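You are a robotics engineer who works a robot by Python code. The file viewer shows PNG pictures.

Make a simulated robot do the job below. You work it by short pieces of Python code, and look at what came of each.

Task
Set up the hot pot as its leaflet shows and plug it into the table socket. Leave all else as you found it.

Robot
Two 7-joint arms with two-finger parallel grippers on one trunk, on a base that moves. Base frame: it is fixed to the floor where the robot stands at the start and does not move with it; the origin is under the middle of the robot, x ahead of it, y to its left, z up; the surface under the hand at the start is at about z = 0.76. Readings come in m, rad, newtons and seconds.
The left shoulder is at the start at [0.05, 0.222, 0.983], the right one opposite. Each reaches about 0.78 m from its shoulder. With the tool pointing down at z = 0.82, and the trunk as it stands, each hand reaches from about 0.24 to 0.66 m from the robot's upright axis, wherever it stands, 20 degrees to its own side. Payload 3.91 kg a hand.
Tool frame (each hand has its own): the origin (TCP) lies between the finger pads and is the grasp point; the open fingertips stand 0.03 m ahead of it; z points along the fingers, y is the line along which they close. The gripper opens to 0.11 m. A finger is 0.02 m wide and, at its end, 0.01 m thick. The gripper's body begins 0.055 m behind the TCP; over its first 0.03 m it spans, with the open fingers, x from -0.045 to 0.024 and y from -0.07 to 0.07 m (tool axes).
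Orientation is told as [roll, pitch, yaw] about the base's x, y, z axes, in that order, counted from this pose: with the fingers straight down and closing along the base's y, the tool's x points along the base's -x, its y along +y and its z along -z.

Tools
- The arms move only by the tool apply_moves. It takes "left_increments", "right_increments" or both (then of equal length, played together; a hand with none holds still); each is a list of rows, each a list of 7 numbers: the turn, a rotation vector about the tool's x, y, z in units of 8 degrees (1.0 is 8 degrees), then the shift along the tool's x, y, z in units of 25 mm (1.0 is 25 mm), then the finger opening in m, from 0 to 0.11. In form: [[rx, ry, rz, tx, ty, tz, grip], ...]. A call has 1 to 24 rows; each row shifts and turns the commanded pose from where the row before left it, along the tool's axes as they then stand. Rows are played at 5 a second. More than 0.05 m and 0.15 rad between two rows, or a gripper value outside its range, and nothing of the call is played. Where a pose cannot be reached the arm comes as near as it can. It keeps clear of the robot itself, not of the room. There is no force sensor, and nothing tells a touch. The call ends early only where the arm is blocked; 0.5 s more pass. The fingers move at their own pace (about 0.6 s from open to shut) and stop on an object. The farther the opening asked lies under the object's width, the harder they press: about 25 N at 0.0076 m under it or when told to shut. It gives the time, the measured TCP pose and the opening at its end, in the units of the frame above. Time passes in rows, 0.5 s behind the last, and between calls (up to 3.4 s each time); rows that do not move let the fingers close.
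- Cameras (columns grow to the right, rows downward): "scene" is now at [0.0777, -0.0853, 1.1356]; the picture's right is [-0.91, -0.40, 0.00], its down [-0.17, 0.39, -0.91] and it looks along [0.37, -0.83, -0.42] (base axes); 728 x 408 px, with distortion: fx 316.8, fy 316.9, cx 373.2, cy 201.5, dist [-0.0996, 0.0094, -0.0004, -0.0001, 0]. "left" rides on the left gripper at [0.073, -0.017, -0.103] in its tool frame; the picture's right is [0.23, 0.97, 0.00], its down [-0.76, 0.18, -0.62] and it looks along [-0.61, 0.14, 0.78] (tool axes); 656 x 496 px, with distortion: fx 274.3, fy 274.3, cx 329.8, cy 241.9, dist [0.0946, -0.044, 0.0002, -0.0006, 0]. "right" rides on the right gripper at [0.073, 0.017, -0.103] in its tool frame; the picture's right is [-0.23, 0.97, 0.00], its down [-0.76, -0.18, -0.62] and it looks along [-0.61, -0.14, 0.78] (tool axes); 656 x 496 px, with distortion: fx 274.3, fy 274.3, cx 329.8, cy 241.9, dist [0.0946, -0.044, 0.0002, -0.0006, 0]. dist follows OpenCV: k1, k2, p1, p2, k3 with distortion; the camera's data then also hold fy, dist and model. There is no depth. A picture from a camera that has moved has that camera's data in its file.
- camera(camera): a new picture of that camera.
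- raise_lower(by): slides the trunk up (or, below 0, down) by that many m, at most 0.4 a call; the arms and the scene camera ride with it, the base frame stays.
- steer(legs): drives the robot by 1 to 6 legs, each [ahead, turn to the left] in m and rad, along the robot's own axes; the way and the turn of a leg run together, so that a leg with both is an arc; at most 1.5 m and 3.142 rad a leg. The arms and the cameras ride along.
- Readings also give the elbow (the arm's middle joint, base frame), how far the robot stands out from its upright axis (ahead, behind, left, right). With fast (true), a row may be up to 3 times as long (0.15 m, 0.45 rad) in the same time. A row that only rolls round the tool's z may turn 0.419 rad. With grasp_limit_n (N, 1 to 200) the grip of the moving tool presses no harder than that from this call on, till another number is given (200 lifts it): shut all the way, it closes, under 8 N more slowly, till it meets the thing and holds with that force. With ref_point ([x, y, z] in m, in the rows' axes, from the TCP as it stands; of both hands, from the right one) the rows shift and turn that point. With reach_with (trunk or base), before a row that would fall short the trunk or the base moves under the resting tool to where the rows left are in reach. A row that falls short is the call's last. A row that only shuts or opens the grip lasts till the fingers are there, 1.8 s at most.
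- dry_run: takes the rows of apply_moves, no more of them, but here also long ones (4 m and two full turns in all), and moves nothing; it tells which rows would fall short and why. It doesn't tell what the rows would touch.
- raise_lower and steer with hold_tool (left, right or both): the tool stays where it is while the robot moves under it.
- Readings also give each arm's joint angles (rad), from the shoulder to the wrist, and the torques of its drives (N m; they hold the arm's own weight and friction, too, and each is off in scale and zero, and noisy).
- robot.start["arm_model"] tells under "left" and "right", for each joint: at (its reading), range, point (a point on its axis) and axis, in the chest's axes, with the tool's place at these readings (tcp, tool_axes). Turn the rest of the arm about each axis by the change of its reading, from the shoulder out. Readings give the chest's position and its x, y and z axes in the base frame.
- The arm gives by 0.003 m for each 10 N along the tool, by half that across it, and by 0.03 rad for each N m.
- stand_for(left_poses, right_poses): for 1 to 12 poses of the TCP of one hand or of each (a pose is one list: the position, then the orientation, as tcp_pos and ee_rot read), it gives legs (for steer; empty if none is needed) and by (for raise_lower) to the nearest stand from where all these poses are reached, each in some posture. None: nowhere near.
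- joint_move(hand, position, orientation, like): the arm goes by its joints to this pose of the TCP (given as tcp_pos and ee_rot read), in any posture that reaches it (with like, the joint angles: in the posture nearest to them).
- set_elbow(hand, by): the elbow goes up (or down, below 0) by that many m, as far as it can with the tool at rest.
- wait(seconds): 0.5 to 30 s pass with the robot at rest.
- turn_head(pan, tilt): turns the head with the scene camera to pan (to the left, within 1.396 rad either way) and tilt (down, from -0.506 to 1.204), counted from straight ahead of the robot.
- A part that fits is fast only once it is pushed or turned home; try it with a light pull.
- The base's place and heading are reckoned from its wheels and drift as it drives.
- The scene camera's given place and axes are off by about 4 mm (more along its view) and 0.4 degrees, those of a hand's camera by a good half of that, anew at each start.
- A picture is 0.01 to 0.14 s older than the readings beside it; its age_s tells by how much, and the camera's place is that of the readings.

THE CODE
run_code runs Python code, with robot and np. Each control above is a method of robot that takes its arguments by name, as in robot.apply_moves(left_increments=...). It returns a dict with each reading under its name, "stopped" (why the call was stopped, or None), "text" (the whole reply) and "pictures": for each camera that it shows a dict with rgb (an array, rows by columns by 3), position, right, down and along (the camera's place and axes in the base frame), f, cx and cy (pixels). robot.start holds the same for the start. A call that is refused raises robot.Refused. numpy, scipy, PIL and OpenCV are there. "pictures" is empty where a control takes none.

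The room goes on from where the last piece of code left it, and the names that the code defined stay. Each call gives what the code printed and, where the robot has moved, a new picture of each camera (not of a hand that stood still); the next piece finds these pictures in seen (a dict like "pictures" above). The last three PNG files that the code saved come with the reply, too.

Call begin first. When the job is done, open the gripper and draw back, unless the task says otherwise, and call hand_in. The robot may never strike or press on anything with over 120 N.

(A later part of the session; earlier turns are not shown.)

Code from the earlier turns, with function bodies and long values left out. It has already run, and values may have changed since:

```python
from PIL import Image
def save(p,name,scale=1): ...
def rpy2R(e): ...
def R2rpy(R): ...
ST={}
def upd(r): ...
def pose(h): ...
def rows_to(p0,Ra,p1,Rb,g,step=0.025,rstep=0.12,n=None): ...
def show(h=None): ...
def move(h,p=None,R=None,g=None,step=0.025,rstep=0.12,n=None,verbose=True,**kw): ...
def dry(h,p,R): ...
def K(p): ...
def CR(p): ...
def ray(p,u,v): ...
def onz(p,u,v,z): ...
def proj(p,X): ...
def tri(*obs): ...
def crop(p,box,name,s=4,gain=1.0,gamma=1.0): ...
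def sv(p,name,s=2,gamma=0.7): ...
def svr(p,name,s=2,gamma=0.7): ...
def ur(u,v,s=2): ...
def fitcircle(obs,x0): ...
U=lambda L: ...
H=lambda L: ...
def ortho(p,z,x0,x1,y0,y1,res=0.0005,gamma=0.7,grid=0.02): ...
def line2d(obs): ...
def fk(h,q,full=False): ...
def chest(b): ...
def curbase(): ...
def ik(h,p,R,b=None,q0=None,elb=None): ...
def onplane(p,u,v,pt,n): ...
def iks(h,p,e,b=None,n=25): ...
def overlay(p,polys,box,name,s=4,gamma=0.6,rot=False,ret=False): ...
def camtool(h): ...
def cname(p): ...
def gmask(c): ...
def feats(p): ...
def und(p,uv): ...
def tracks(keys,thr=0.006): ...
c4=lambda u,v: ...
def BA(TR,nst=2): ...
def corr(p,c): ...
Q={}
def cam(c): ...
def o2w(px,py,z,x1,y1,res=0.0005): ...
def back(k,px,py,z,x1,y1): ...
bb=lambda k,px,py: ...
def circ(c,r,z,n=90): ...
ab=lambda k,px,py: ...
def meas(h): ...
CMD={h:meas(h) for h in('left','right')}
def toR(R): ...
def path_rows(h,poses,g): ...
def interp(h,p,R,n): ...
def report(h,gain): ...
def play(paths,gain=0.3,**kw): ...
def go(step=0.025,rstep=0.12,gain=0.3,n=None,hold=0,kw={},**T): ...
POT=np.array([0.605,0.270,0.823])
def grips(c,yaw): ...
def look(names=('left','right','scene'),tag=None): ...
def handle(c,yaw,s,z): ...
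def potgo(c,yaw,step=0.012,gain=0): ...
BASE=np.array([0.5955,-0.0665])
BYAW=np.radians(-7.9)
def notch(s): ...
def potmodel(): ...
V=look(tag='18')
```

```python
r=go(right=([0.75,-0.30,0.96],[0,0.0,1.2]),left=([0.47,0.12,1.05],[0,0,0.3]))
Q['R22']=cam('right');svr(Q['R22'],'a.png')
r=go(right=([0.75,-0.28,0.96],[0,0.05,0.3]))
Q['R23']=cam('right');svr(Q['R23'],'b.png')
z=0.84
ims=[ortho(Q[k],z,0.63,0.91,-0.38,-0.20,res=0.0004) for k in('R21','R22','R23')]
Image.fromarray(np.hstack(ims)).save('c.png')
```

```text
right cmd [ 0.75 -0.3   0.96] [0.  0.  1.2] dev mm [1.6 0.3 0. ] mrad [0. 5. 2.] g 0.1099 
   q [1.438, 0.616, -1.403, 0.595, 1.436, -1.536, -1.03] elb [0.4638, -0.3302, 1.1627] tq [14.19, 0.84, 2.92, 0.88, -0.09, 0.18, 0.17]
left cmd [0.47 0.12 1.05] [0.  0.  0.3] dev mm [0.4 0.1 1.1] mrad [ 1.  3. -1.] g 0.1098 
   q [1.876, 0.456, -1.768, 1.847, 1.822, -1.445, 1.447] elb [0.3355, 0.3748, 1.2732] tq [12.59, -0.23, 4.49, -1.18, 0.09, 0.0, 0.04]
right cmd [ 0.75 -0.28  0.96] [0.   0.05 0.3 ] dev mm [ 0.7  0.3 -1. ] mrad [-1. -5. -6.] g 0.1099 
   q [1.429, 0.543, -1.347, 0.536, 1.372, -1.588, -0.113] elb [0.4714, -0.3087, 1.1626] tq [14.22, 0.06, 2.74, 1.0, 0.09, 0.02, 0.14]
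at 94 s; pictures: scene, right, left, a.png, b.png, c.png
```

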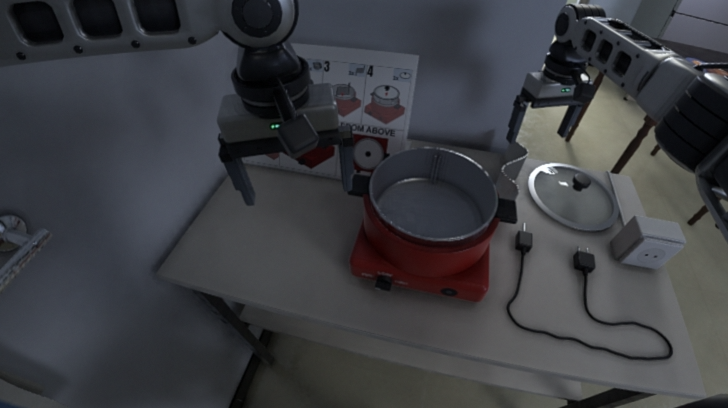

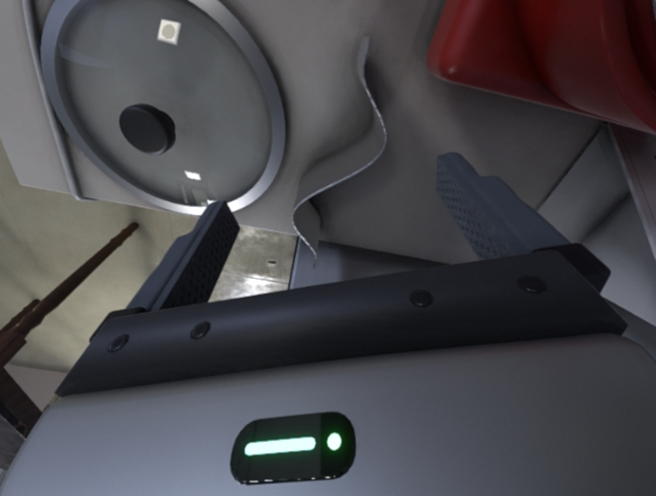

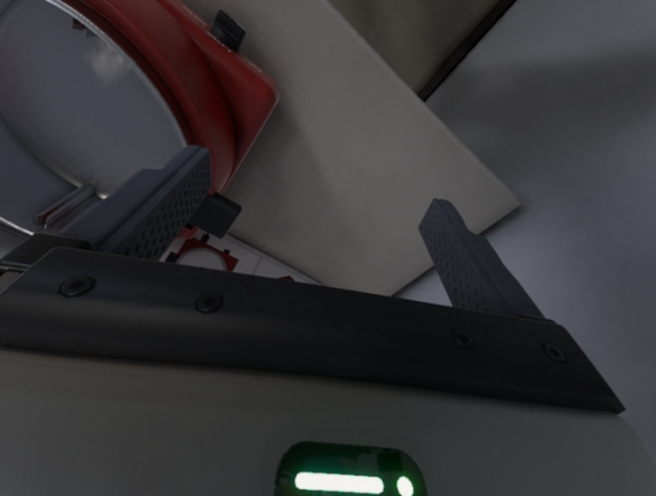

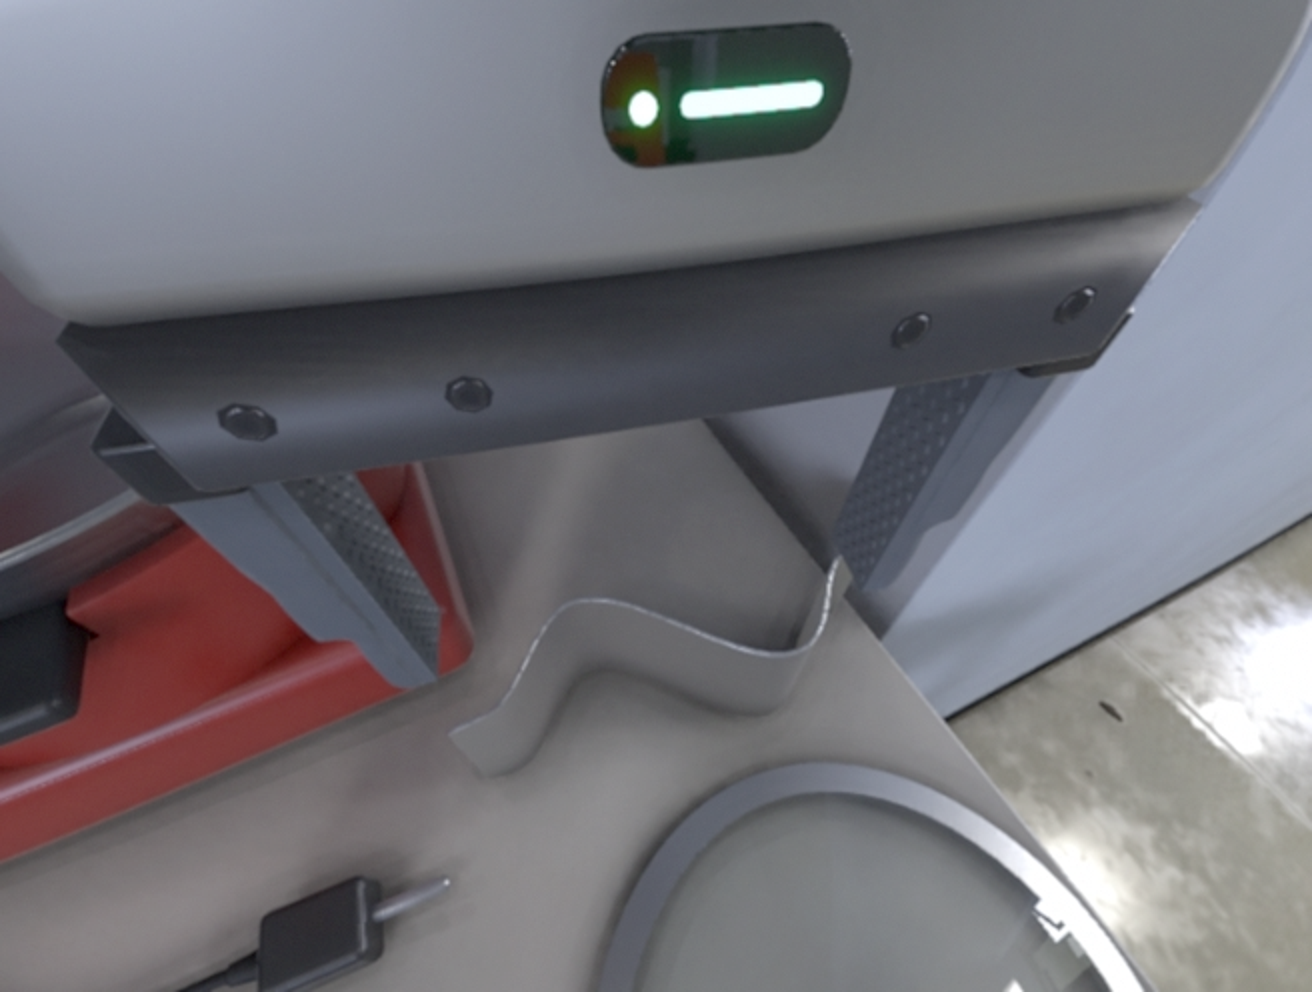

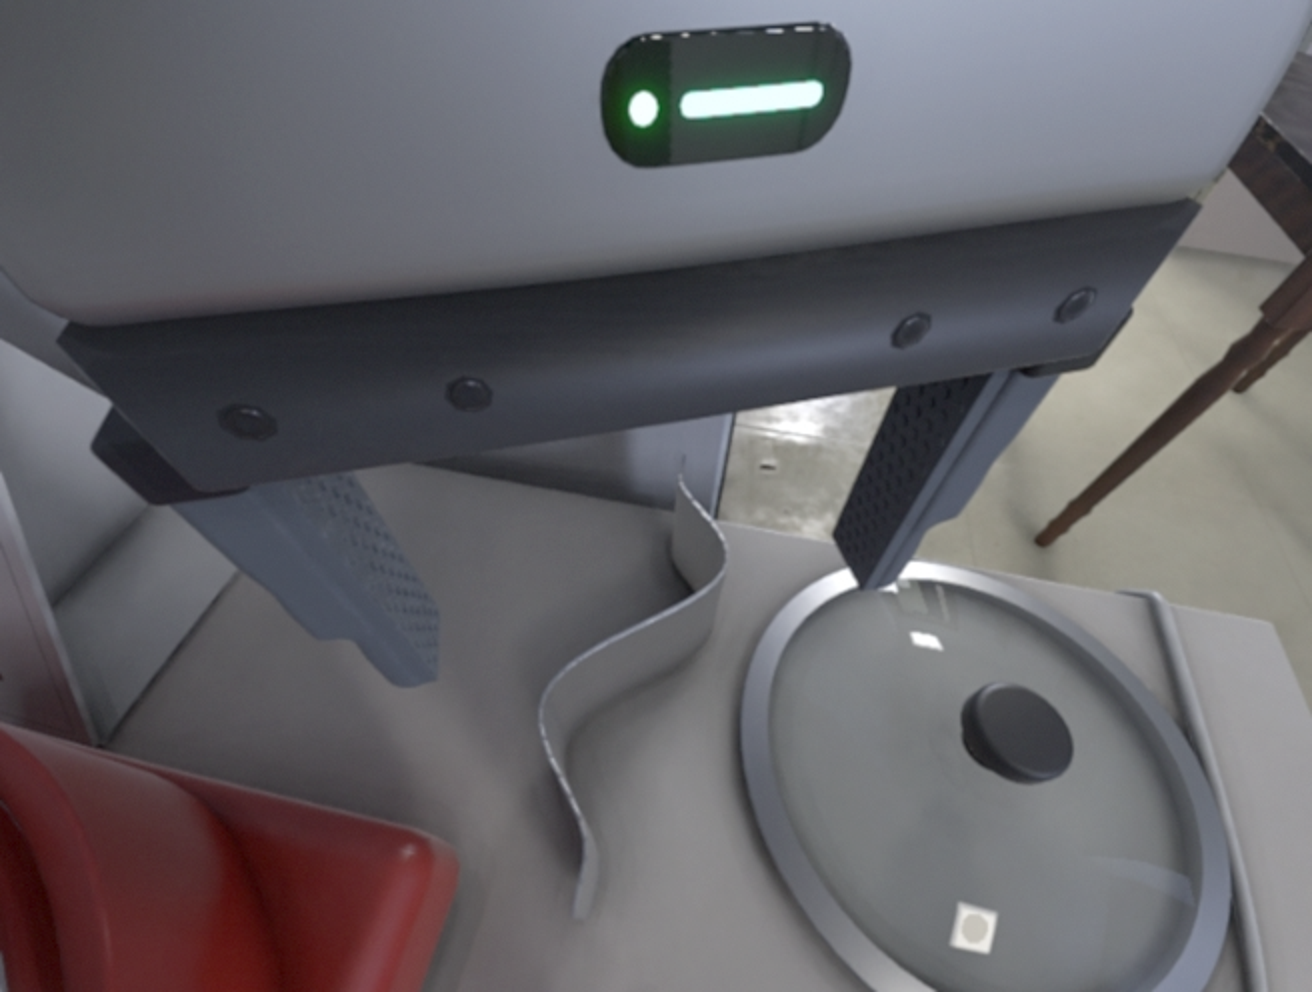

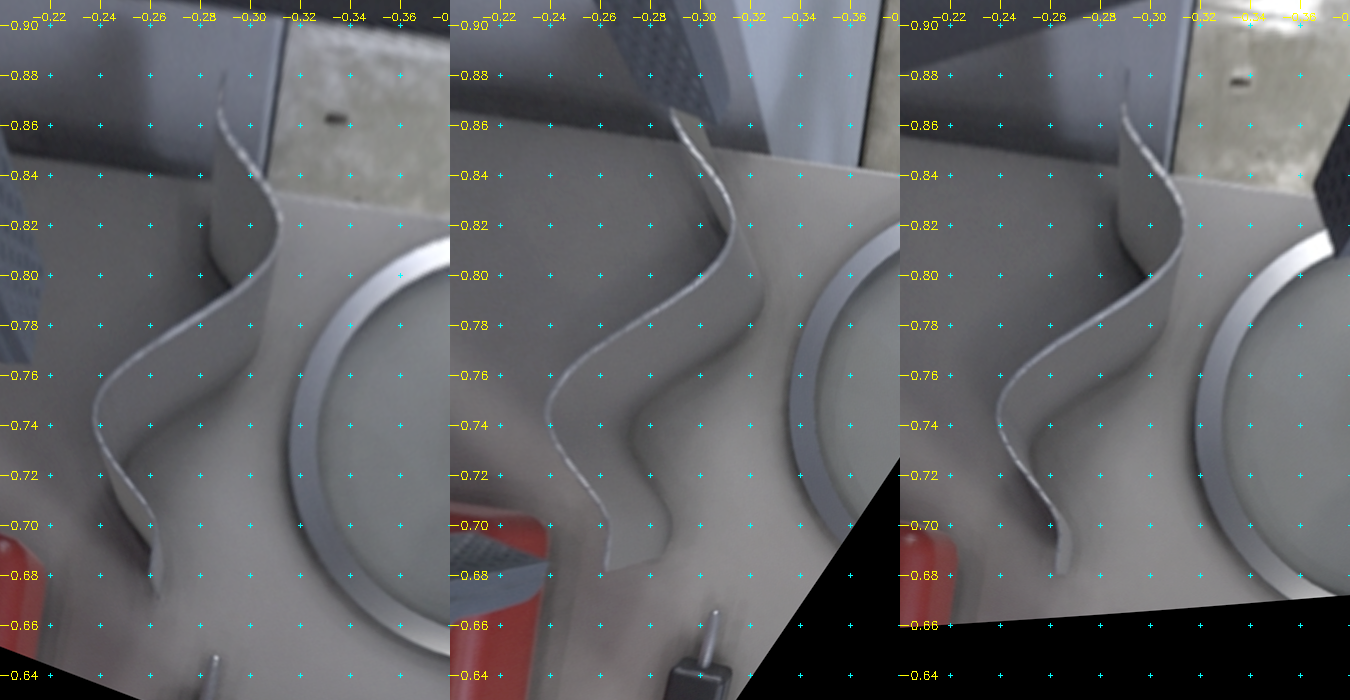

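```python
print('shelf FR',tri((Q['down'],1102/2,440/2),(Q[0],985/2,662/2),(Q['hi1'],967/2,670/2)))
print('shelf FL',tri((Q['down'],473/2,358/2),(Q[1],397/2,716/2),(Q[2],686/2,620/2)))
b=curbase();print(b)
for d in(0,0.05,0.07):
    h=b[2];c=np.array(b[:2])+d*np.array([np.cos(h),np.sin(h)]);Rz=np.array([[np.cos(h),-np.sin(h)],[np.sin(h),np.cos(h)]])
    print(d,'knee',c+Rz@[0.165,-0.16]);bb_=[c[0],c[1],h,b[3]]
    for lean in(0,-0.2):
        print(ik('right',[0.7825,-0.276,0.84],[0,lean,-1.01],bb_),ik('right',[0.5955,-0.0665,1.02],[0,lean,-1.01],bb_))
    print('lid',ik('right',[0.75,-0.44,0.82],[0,-0.35,-0.4],bb_))
```

```text
shelf FR (array([ 0.37623255, -0.53904117,  0.39521991]), [3.2, 1.7, 1.8])
shelf FL (array([0.52354885, 0.43419246, 0.37659681]), [1.7, 2.0, 3.5])
[0.095, -0.018, 0.198, 1.1941]
0 knee [ 0.28824963 -0.14241696]
{'q': array([ 1.25,  0.33, -1.05,  0.14,  1.12, -1.28,  0.99]), 'err': 0.0234, 'rerr': 0.047, 'elb': array([ 0.474, -0.25 ,  1.114]), 'wr': array([ 0.751, -0.273,  1.036])} {'q': array([ 1.37,  0.57, -1.24,  1.59,  1.41, -1.79,  2.18]), 'err': 0.0, 'rerr': 0.0, 'elb': array([ 0.468, -0.318,  1.15 ]), 'wr': array([ 0.595, -0.067,  1.21 ])}
{'q': array([ 1.25,  0.28, -1.19,  0.14,  1.06, -1.19,  1.1 ]), 'err': 0.0089, 'rerr': 0.017, 'elb': array([ 0.474, -0.235,  1.11 ]), 'wr': array([ 0.751, -0.244,  1.028])} {'q': array([ 1.31,  0.48, -1.17,  1.62,  1.17, -1.98,  2.21]), 'err': 0.0, 'rerr': 0.0, 'elb': array([ 0.471, -0.293,  1.13 ]), 'wr': array([ 0.575, -0.035,  1.206])}
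lid {'q': array([ 1.07,  0.81, -1.3 ,  0.6 ,  1.3 , -0.92,  0.44]), 'err': 0.0, 'rerr': 0.0, 'elb': array([ 0.419, -0.385,  1.094]), 'wr': array([ 0.69 , -0.415,  0.998])}
0.05 knee [ 0.33727273 -0.13258152]
{'q': array([ 1.19,  0.57, -1.3 ,  0.57,  1.34, -1.34,  1.2 ]), 'err': 0.0, 'rerr': 0.0, 'elb': array([ 0.505, -0.309,  1.101]), 'wr': array([ 0.782, -0.276,  1.03 ])} {'q': array([ 1.37,  0.67, -1.27,  1.83,  1.47, -1.78,  2.33]), 'err': 0.0, 'rerr': 0.0, 'elb': array([ 0.507, -0.335,  1.152]), 'wr': array([ 0.595, -0.067,  1.21 ])}
{'q': array([ 1.15,  0.63, -1.31,  0.83,  1.12, -1.31,  1.43]), 'err': 0.0, 'rerr': 0.0, 'elb': array([ 0.495, -0.328,  1.096]), 'wr': array([ 0.762, -0.244,  1.026])} {'q': array([ 1.29,  0.56, -1.19,  1.85,  1.26, -2.  ,  2.38]), 'err': 0.0, 'rerr': 0.0, 'elb': array([ 0.514, -0.306,  1.129]), 'wr': array([ 0.575, -0.035,  1.206])}
lid {'q': array([ 0.99,  1.05, -1.33,  1.01,  1.25, -0.9 ,  0.66]), 'err': 0.0, 'rerr': 0.0, 'elb': array([ 0.423, -0.432,  1.107]), 'wr': array([ 0.69 , -0.415,  0.998])}
0.07 knee [ 0.35688197 -0.12864734]
{'q': array([ 1.14,  0.69, -1.29,  0.8 ,  1.33, -1.35,  1.3 ]), 'err': 0.0, 'rerr': 0.0, 'elb': array([ 0.509, -0.339,  1.099]), 'wr': array([ 0.782, -0.276,  1.03 ])} {'q': array([ 1.38,  0.7 , -1.28,  1.92,  1.49, -1.77,  2.39]), 'err': 0.0, 'rerr': 0.0, 'elb': array([ 0.523, -0.34 ,  1.154]), 'wr': array([ 0.595, -0.067,  1.21 ])}
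{'q': array([ 1.1 ,  0.72, -1.29,  0.99,  1.09, -1.34,  1.51]), 'err': 0.0, 'rerr': 0.0, 'elb': array([ 0.502, -0.349,  1.093]), 'wr': array([ 0.762, -0.244,  1.026])} {'q': array([ 1.3 ,  0.59, -1.21,  1.93,  1.3 , -2.  ,  2.45]), 'err': 0.0, 'rerr': 0.0, 'elb': array([ 0.531, -0.31 ,  1.132]), 'wr': array([ 0.575, -0.035,  1.206])}
lid {'q': array([ 0.97,  1.13, -1.36,  1.12,  1.24, -0.88,  0.72]), 'err': 0.0, 'rerr': 0.0, 'elb': array([ 0.428, -0.443,  1.115]), 'wr': array([ 0.69 , -0.415,  0.998])}
at 94 s; pictures: none, as the robot has not moved
```

```python
r=go(right=([0.66,-0.29,1.02],[0,0.0,-0.3]),left=([0.47,0.10,1.10],[0,0,0.3]))
r=upd(robot.steer(legs=[[0.065,0]]));print(r['stopped'],ST['robot x, y, heading'],ST['chest position'],ST['stands out']);show()
def resync():
    for h in('left','right'):CMD[h]=meas(h)
resync()
upd(robot.turn_head(pan=-0.45,tilt=0.9))
r=go(right=([0.7825,-0.276,0.93],[0,-0.08,-1.01],0.05))
V=look(('right','scene'),'24');svr(V['right'],'a.png')
ims=[ortho(Q[k],0.84,0.63,0.91,-0.38,-0.20,res=0.0004) for k in('R23','R24','S24')]
Image.fromarray(np.hstack(ims)).save('c.png')
```

```text
right cmd [ 0.66 -0.29  1.02] [ 0.   0.  -0.3] dev mm [ 0.1 -0.6  0. ] mrad [-3.  1. -1.] g 0.1099 
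   q [1.405, 0.984, -1.234, 1.375, 1.438, -1.749, 0.864] elb [0.4102, -0.4227, 1.1621] tq [11.56, 0.03, 4.57, 0.67, 0.21, -0.03, 0.05]
left cmd [0.47 0.1  1.1 ] [0.  0.  0.3] dev mm [ 0.1 -0.4  1. ] mrad [1. 3. 1.] g 0.1098 
   q [1.96, 0.396, -1.679, 1.772, 1.934, -1.548, 1.454] elb [0.3382, 0.3547, 1.2918] tq [12.76, -0.37, 4.45, -1.64, 0.16, -0.11, 0.02]
stopped in leg 1: the robot was blocked (the scanner: something stands in the base's way); the commanded pose is now the measured one [0.1465, -0.0082, 0.198] [0.1453, -0.0082, 1.1853] [0.55, 0.293, 0.375, 0.524]
left [0.5207 0.1104 1.1016] [0.001 0.002 0.3  ] g 0.1098 q [1.96, 0.396, -1.679, 1.772, 1.932, -1.548, 1.452] elb [0.3842, 0.3669, 1.2925]
right [ 0.7107 -0.2805  1.0193] [-0.004  0.002 -0.3  ] g 0.1099 q [1.405, 0.984, -1.234, 1.37, 1.438, -1.749, 0.859] elb [0.4616, -0.4135, 1.1619]
right cmd [ 0.7825 -0.276   0.93  ] [ 0.   -0.08 -1.01] dev mm [0.5 0.2 0.1] mrad [-3.  2. -3.] g 0.0503 
   q [1.302, 0.717, -1.257, 0.915, 1.25, -1.541, 1.382] elb [0.4995, -0.3469, 1.1282] tq [13.06, 1.03, 3.16, 1.24, -0.13, 0.25, 0.05]
at 102 s; pictures: scene, right, left, a.png, c.png
```

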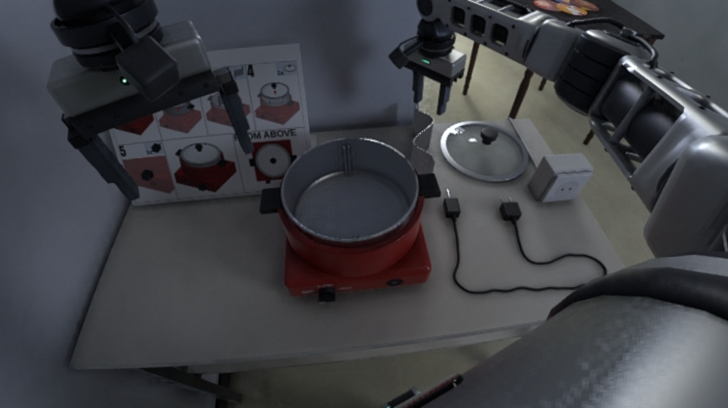

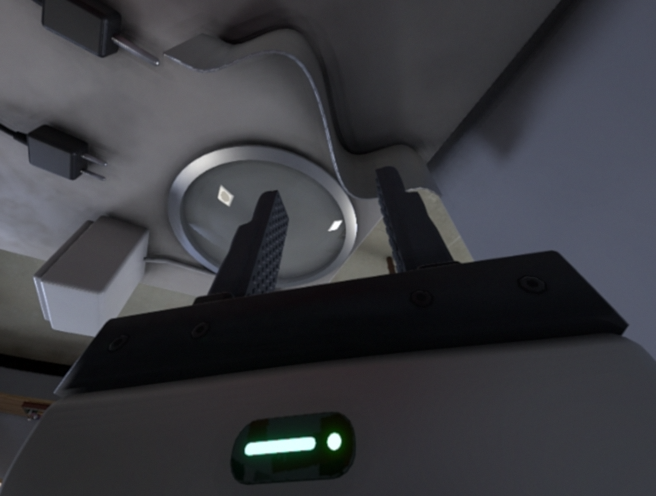

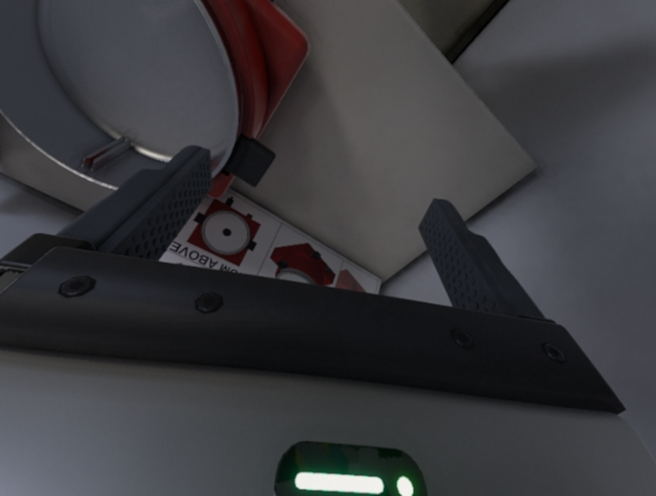

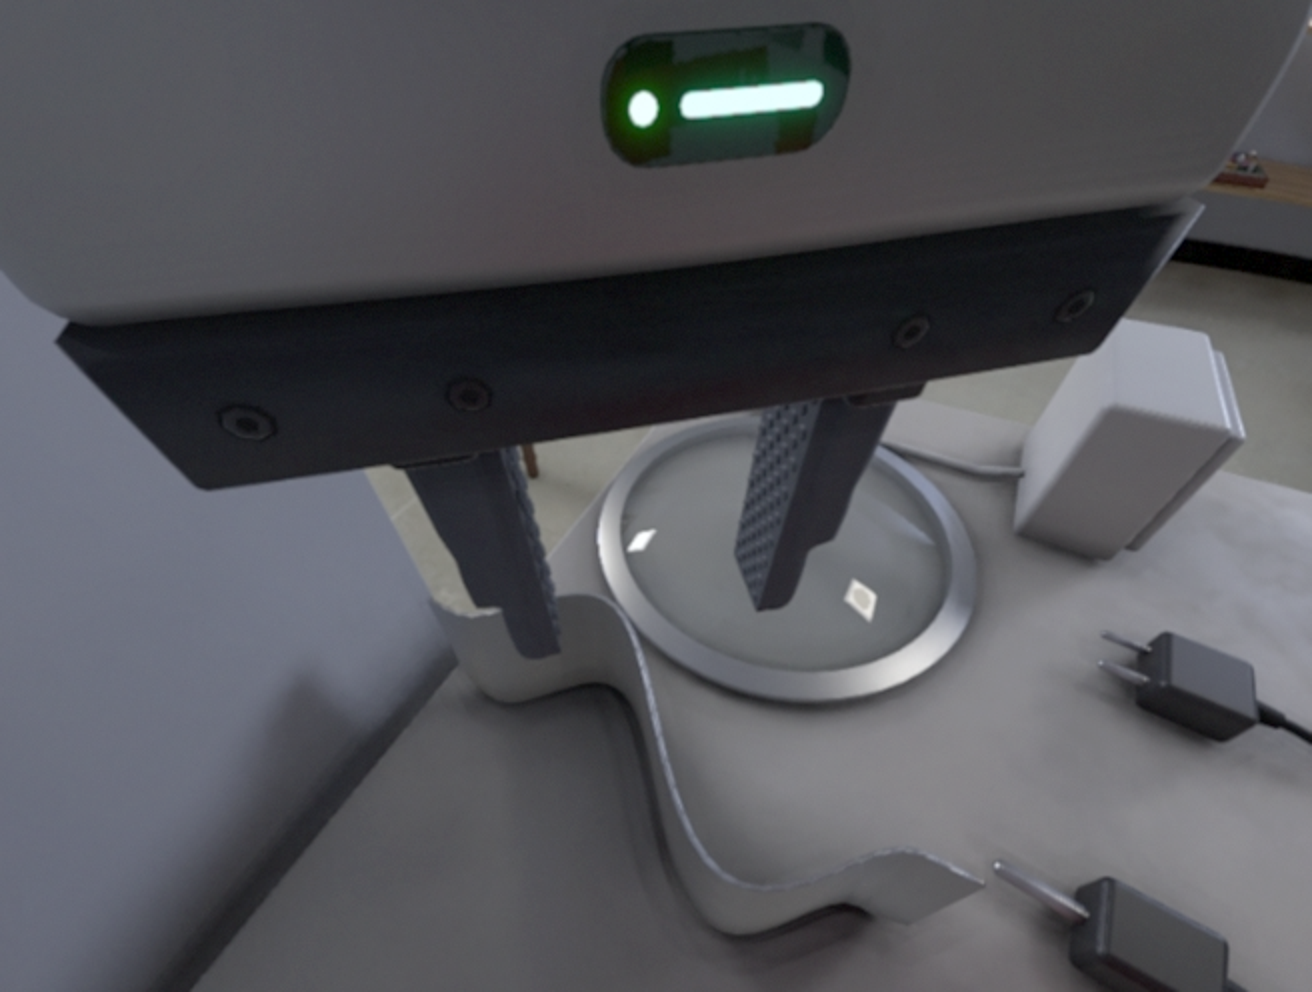

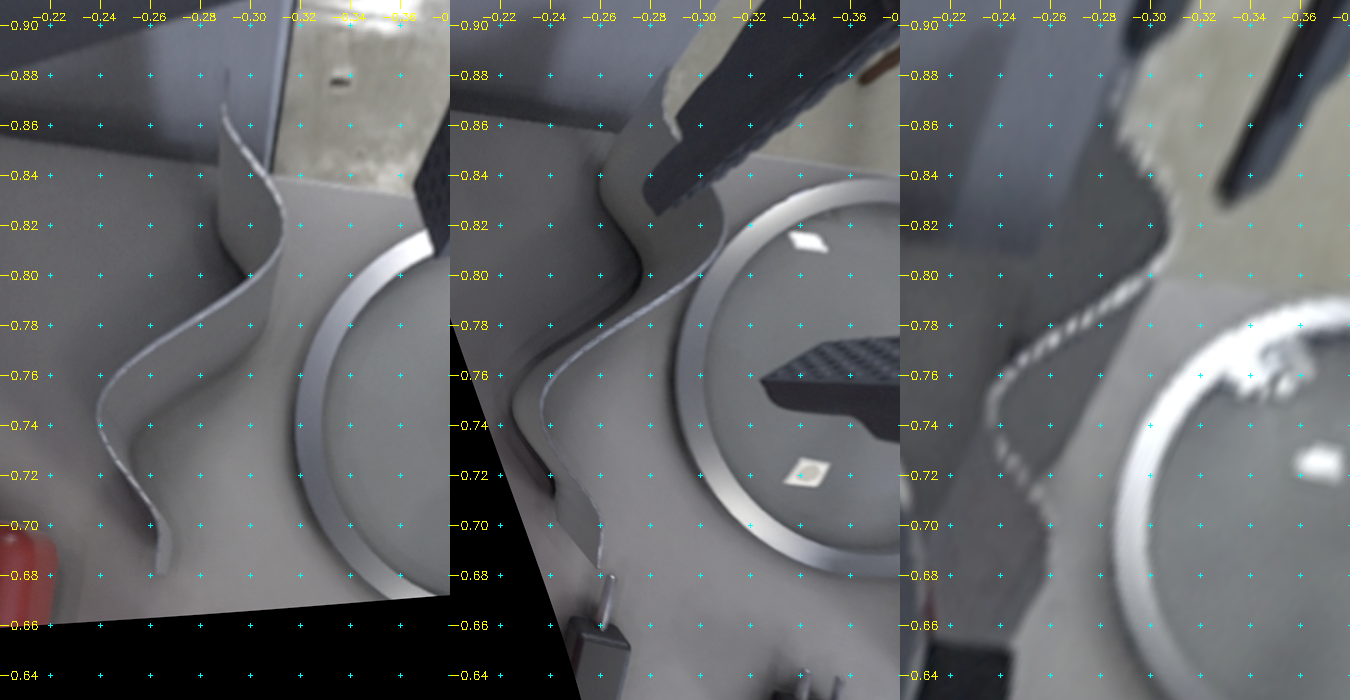

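```python
print('near top',tri((Q['R22'],*ur(451,737)),(Q['R24'],*ur(984,884))))
print('near bottom',tri((Q['R22'],*ur(486,779)),(Q['R24'],*ur(908,925))))
from scipy.ndimage import gaussian_filter, map_coordinates
from scipy.optimize import minimize
from scipy.interpolate import CubicSpline
def ridge(p):
    g=p['rgb'].astype(float).mean(2)**0.7;return gaussian_filter(g,0.7)-gaussian_filter(g,2.0)
def samp(im,uv): return map_coordinates(im,[uv[:,1],uv[:,0]],order=1,mode='constant')
# centre line from R23 ortho (pixel picks), in divider axes
pts=np.array([o2w(u-900,v,0.84,0.91,-0.20,0.0004)[:2] for u,v in[(1057,570),(1060,545),(1057,520),(1040,490),(1015,455),(999,415),(1012,382),(1050,352),(1090,327),(1130,302),(1168,270),(1184,225),(1170,188),(1146,152),(1126,118),(1124,95),(1127,68)]])
c0=(pts[0]+pts[-1])/2;ya=np.arctan2(*(pts[-1]-pts[0])[::-1]);Rz=lambda a:np.array([[np.cos(a),-np.sin(a)],[np.sin(a),np.cos(a)]])
loc=(pts-c0)@Rz(ya);print(c0,ya,np.round(loc*1000,1).tolist())
S=np.linspace(-0.1,0.1,201);cs=CubicSpline(loc[:,0],loc[:,1]);DY=(cs(S)-cs(-S))/2
def divc(x): 
    xy=np.c_[S,DY]@Rz(x[2]).T+x[:2];return np.c_[xy,np.full(len(S),x[3])]
RG={k:ridge(Q[k]) for k in('R21','R22','R23','R24')}
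def fitdiv(ks,x0,fixz=False):
    def f(v):
        x=np.array(x0)+v*[1e-3,1e-3,1e-2,0 if fixz else 1e-3];return -sum(np.clip(samp(RG[k],proj(Q[k],divc(x))),-1,1.5).mean() for k in ks)
    best=min((minimize(f,np.array(v0,float),method='Nelder-Mead',options=dict(initial_simplex=np.array(v0,float)+np.r_[np.zeros((1,4)),np.eye(4)],xatol=0.02,fatol=1e-4)) for v0 in[(0,0,0,0),(0,2,0,-3),(0,-1,0,-4),(1,1,0,2)]),key=lambda s:s.fun)
    return np.array(x0)+best.x*[1e-3,1e-3,1e-2,0 if fixz else 1e-3],best.fun
x,_=fitdiv(['R21','R22','R23'],[0.7825,-0.276,-0.138,0.838]);print(x,_)
for k in RG: print(k,fitdiv([k],x,True))
print('mid slope',np.arctan((DY[108]-DY[92])/(S[108]-S[92])))
```

```text
near top (array([ 0.6811418 , -0.26091116,  0.83419446]), [0.3, 0.3])
near bottom (array([ 0.68048569, -0.25966108,  0.76616418]), [0.5, 0.5])
[ 0.7824 -0.2768] -0.13854885283012752 [[-101.4, 0.0], [-91.3, 0.2], [-81.6, 2.8], [-70.6, 11.2], [-58.1, 23.0], [-43.2, 31.5], [-29.4, 28.2], [-15.4, 14.8], [-3.3, 0.4], [8.8, -14.1], [23.6, -27.4], [42.3, -31.3], [56.2, -23.7], [69.1, -12.2], [81.5, -2.4], [90.5, -0.3], [101.4, 0.0]]
[ 0.78178022 -0.27638571 -0.13823952  0.83972034] -3.175986594705697
R21 (array([ 0.78133499, -0.27517115, -0.1379508 ,  0.83972034]), np.float64(-1.288314641225145))
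R22 (array([ 0.7823281 , -0.27628754, -0.13604208,  0.83972034]), np.float64(-1.2202387083479398))
R23 (array([ 0.78184222, -0.27685154, -0.13932305,  0.83972034]), np.float64(-1.2829904585025171))
R24 (array([ 0.78395276, -0.27355702, -0.13924684,  0.83972034]), np.float64(-0.9334383209088309))
mid slope -0.8780976462325232
at 102 s; pictures: none, as the robot has not moved
```

```python
DX=np.array([0.7835,-0.274,-0.1385,0.838])
Rg=rpy2R([0,-0.08,-1.017]);pg=np.array([DX[0],DX[1],0.815])-0.015*Rg[:,2]
r=go(right=(pg+[0,0,0.05],Rg,0.03),step=0.015)
V=look(('right',),'25');RG['R25']=ridge(Q['R25']);print(fitdiv(['R24','R25'],DX),fitdiv(['R25'],DX,True))
overlay(V['right'],[divc(DX)],(80,0,560,300),'a.png',3)
```

```text
right cmd [ 0.7829 -0.273   0.88  ] [ 0.    -0.08  -1.017] dev mm [-1.1  1.3 -0.3] mrad [-3.  2.  5.] g 0.03 
   q [1.218, 0.672, -1.255, 0.846, 1.225, -1.443, 1.367] elb [0.5012, -0.3347, 1.1113] tq [13.32, 2.38, 3.25, 1.6, -0.04, 0.21, 0.14]
(array([ 0.78387025, -0.27317005, -0.13114386,  0.84183746]), np.float64(-1.508581154025014)) (array([ 0.78442751, -0.2758659 , -0.14397866,  0.838     ]), np.float64(-0.8211945778044895))
at 104 s; pictures: scene, right, a.png
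```

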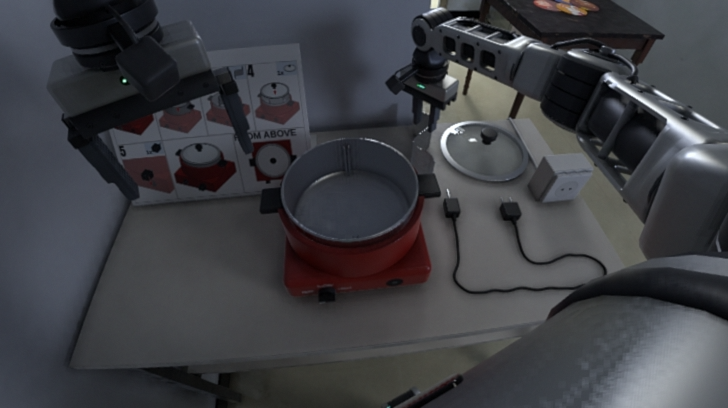

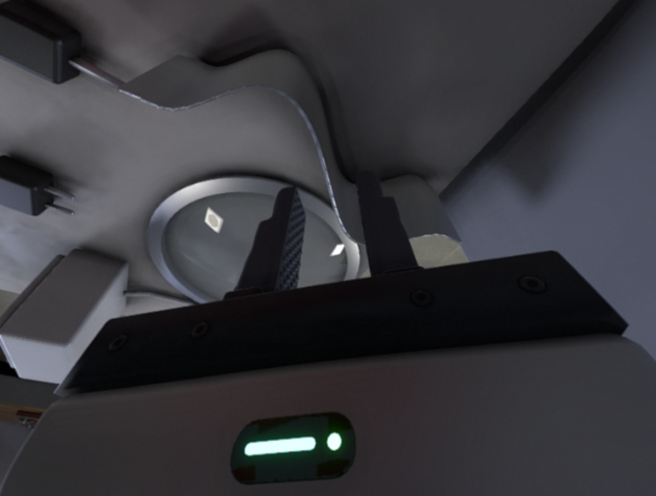

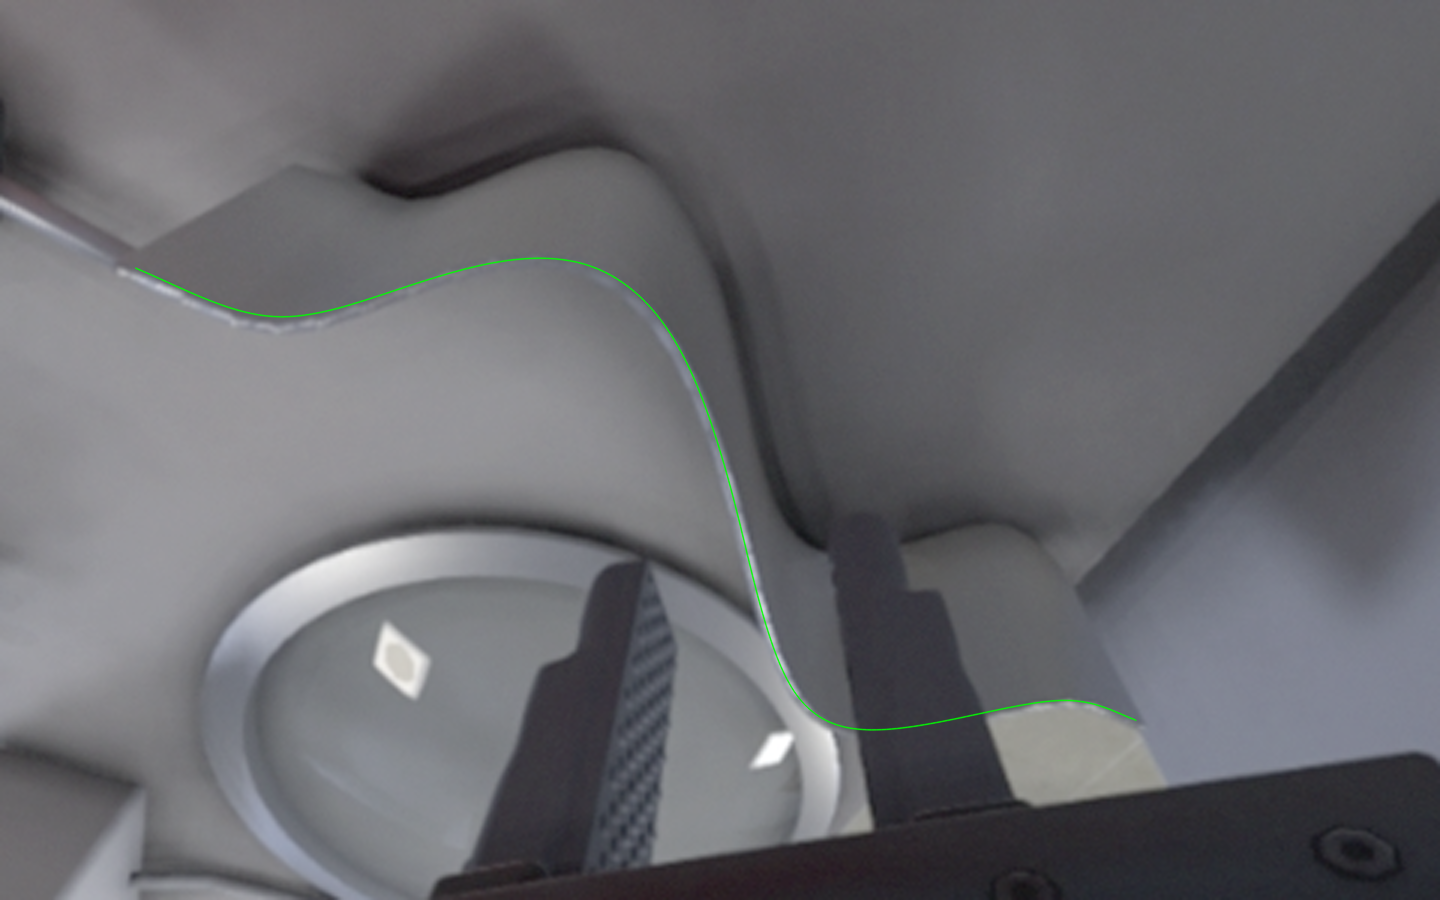

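```python
r=go(right=(pg+[0,0,0.002],Rg,0.03),step=0.01)
V=look(('right',),'26');T26=meas('right')
for g in(0.016,0.009,0.004):
    r=go(right=(None,None,g),hold=1,gain=0)
r=go(right=(None,None,0.0),hold=3,gain=0)
V=look(('right','scene'),'27');T27=meas('right')
DX[3]=0.840
ims=[overlay(Q[k],[divc(DX)],(0,0,656,330),'',2,ret=True) for k in('R26','R27')]
Image.fromarray(np.vstack(ims)).save('a.png')
```

```text
right cmd [ 0.7829 -0.273   0.832 ] [ 0.    -0.08  -1.017] dev mm [-0.2  0.5  0.4] mrad [-1.  1.  6.] g 0.03 
   q [1.168, 0.607, -1.297, 0.712, 1.246, -1.326, 1.316] elb [0.501, -0.319, 1.0867] tq [13.25, 1.42, 2.9, 1.32, -0.12, 0.21, 0.16]
right cmd [ 0.7828 -0.2728  0.8321] [-0.    -0.08  -1.015] dev mm [-0.3  0.2  0.2] mrad [-2.  1. -5.] g 0.0163 
   q [1.168, 0.606, -1.297, 0.71, 1.244, -1.328, 1.325] elb [0.501, -0.319, 1.0867] tq [13.79, 1.79, 2.91, 0.99, -0.04, 0.13, 0.06]
right cmd [ 0.7828 -0.2728  0.8321] [-0.    -0.08  -1.015] dev mm [-0.3  0.2  0.3] mrad [-2.  1. -5.] g 0.0088 
   q [1.168, 0.606, -1.297, 0.71, 1.244, -1.328, 1.325] elb [0.501, -0.319, 1.0867] tq [13.68, 1.7, 3.02, 0.83, 0.01, 0.1, 0.09]
right cmd [ 0.7828 -0.2728  0.8321] [-0.    -0.08  -1.015] dev mm [-0.3  0.2  0.3] mrad [-2.  1. -5.] g 0.0032 
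   q [1.168, 0.606, -1.297, 0.71, 1.244, -1.328, 1.325] elb [0.501, -0.319, 1.0867] tq [13.66, 1.65, 3.17, 0.86, 0.01, 0.07, 0.11]
right cmd [ 0.7828 -0.2728  0.8321] [-0.    -0.08  -1.015] dev mm [0.1 0.5 0.5] mrad [-1. -1. -3.] g 0.0023 
   q [1.168, 0.607, -1.295, 0.712, 1.244, -1.326, 1.323] elb [0.501, -0.319, 1.0867] tq [13.74, 2.26, 2.84, 1.1, -0.04, 0.11, 0.16]
at 109 s; pictures: scene, right, a.png
```

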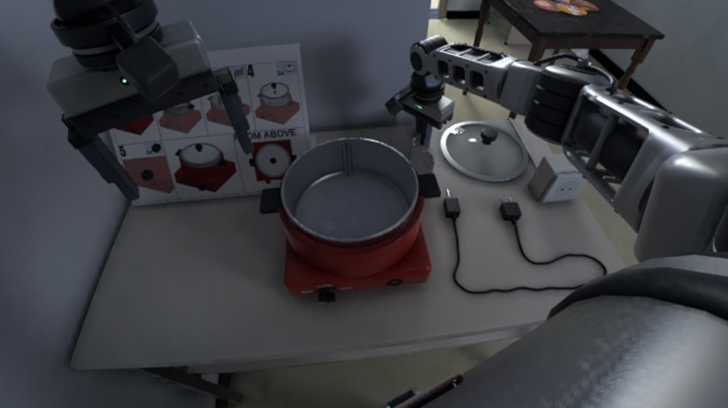

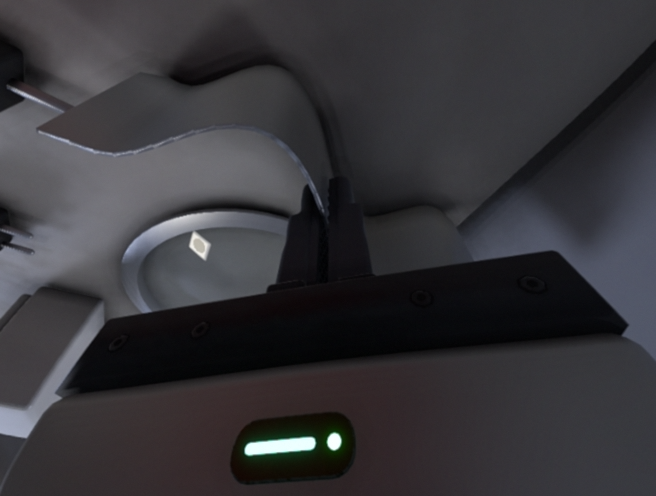

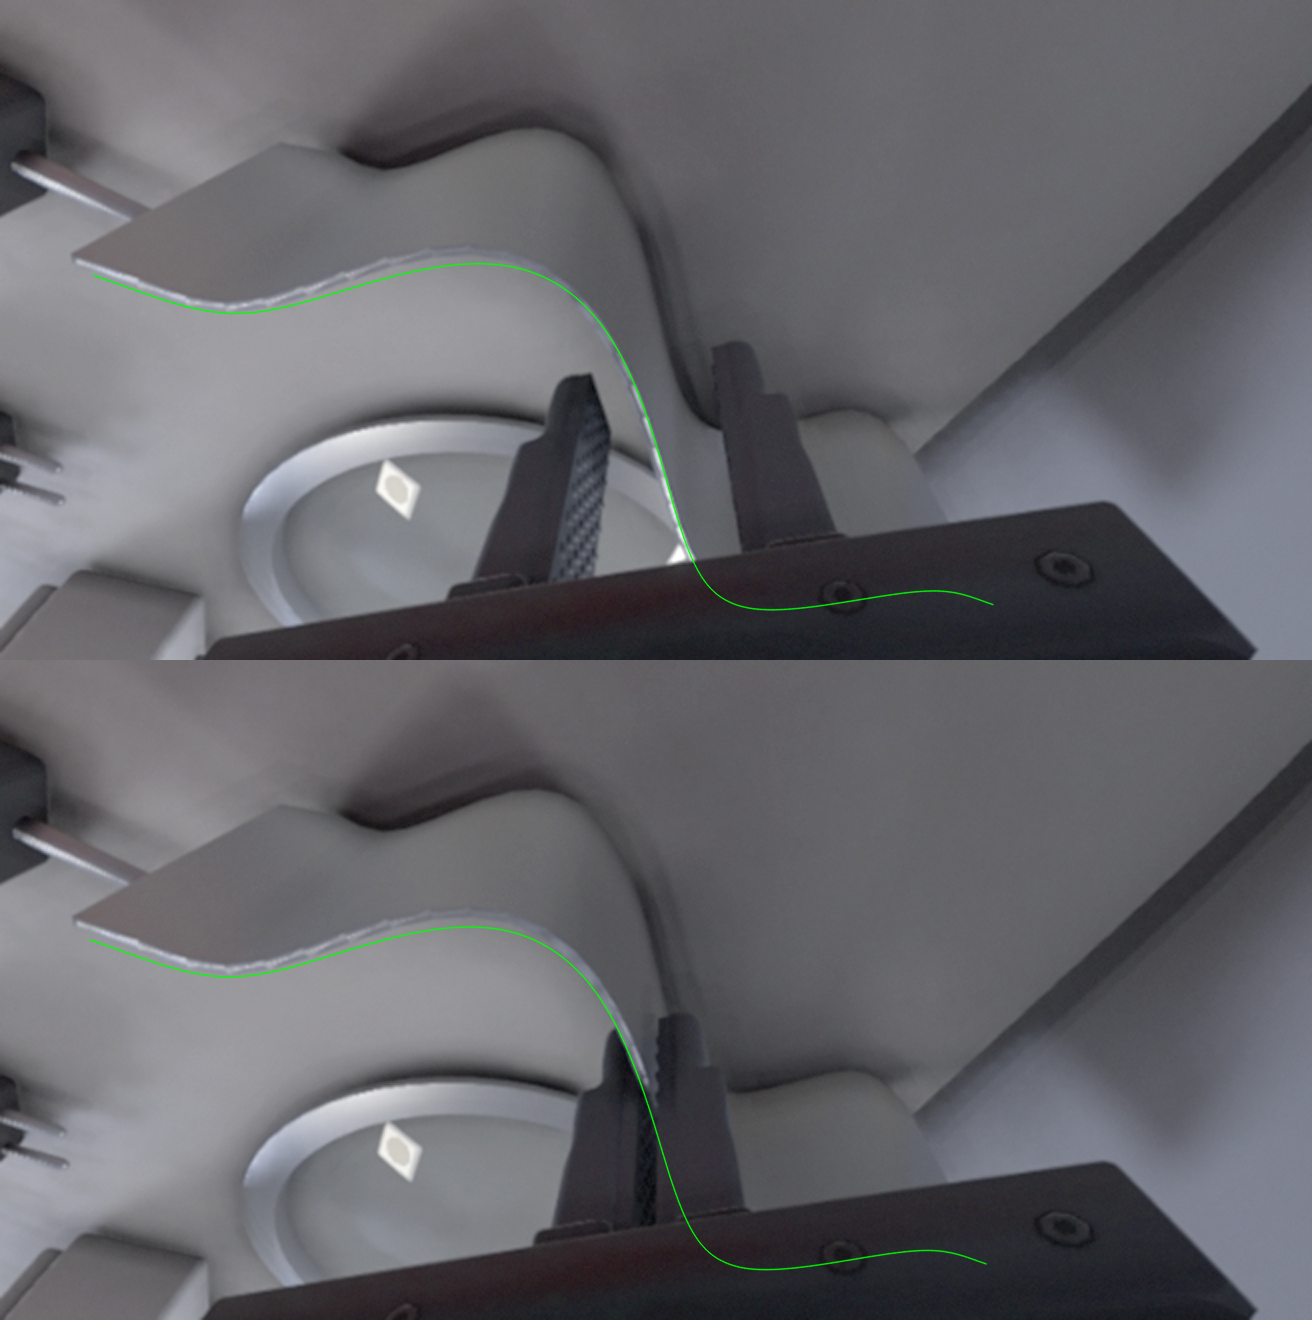

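```python
PG=(CMD['right'][0].copy(),CMD['right'][1].copy())
r=go(right=(PG[0]+[0,0,0.03],),step=0.008,gain=0.1)
r=go(right=(PG[0]+[-0.06,0,0.20],),step=0.02,gain=0.1)
r=go(left=([0.56,0.03,1.08],[0,0.1,-0.5]))
V=look(tag='28');svr(V['left'],'a.png')
ims=[ortho(Q[k],0.921,0.46,0.73,-0.2,0.07,res=0.0004) for k in('R19','R18','L28','S28')]
Image.fromarray(np.vstack([np.hstack(ims[:2]),np.hstack(ims[2:])])).save('b.png')
```

```text
right cmd [ 0.7828 -0.2728  0.8621] [-0.    -0.08  -1.015] dev mm [-0.1 -0.2 -0.6] mrad [-1.  0. -5.] g 0.0023 
   q [1.203, 0.651, -1.281, 0.799, 1.241, -1.395, 1.358] elb [0.501, -0.3305, 1.1023] tq [14.92, 2.07, 3.72, 1.04, -0.09, 0.08, 0.02]
right cmd [ 0.7228 -0.2728  1.0321] [-0.    -0.08  -1.016] dev mm [ 0.2 -0.4  0.6] mrad [-1.  1. -6.] g 0.0023 
   q [1.414, 0.934, -1.196, 1.365, 1.342, -1.796, 1.599] elb [0.4705, -0.4012, 1.158] tq [12.65, 0.23, 4.46, 0.71, -0.03, 0.15, 0.07]
left cmd [0.56 0.03 1.08] [-0.   0.1 -0.5] dev mm [-0.5  0.1 -0.3] mrad [ 3. -0. -1.] g 0.1098 
   q [1.829, 0.049, -1.628, 1.375, 1.89, -1.662, 0.623] elb [0.4333, 0.2696, 1.2616] tq [14.12, 1.2, 4.41, -1.14, 0.09, 0.0, 0.11]
at 114 s; pictures: scene, right, left, a.png, b.png
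```

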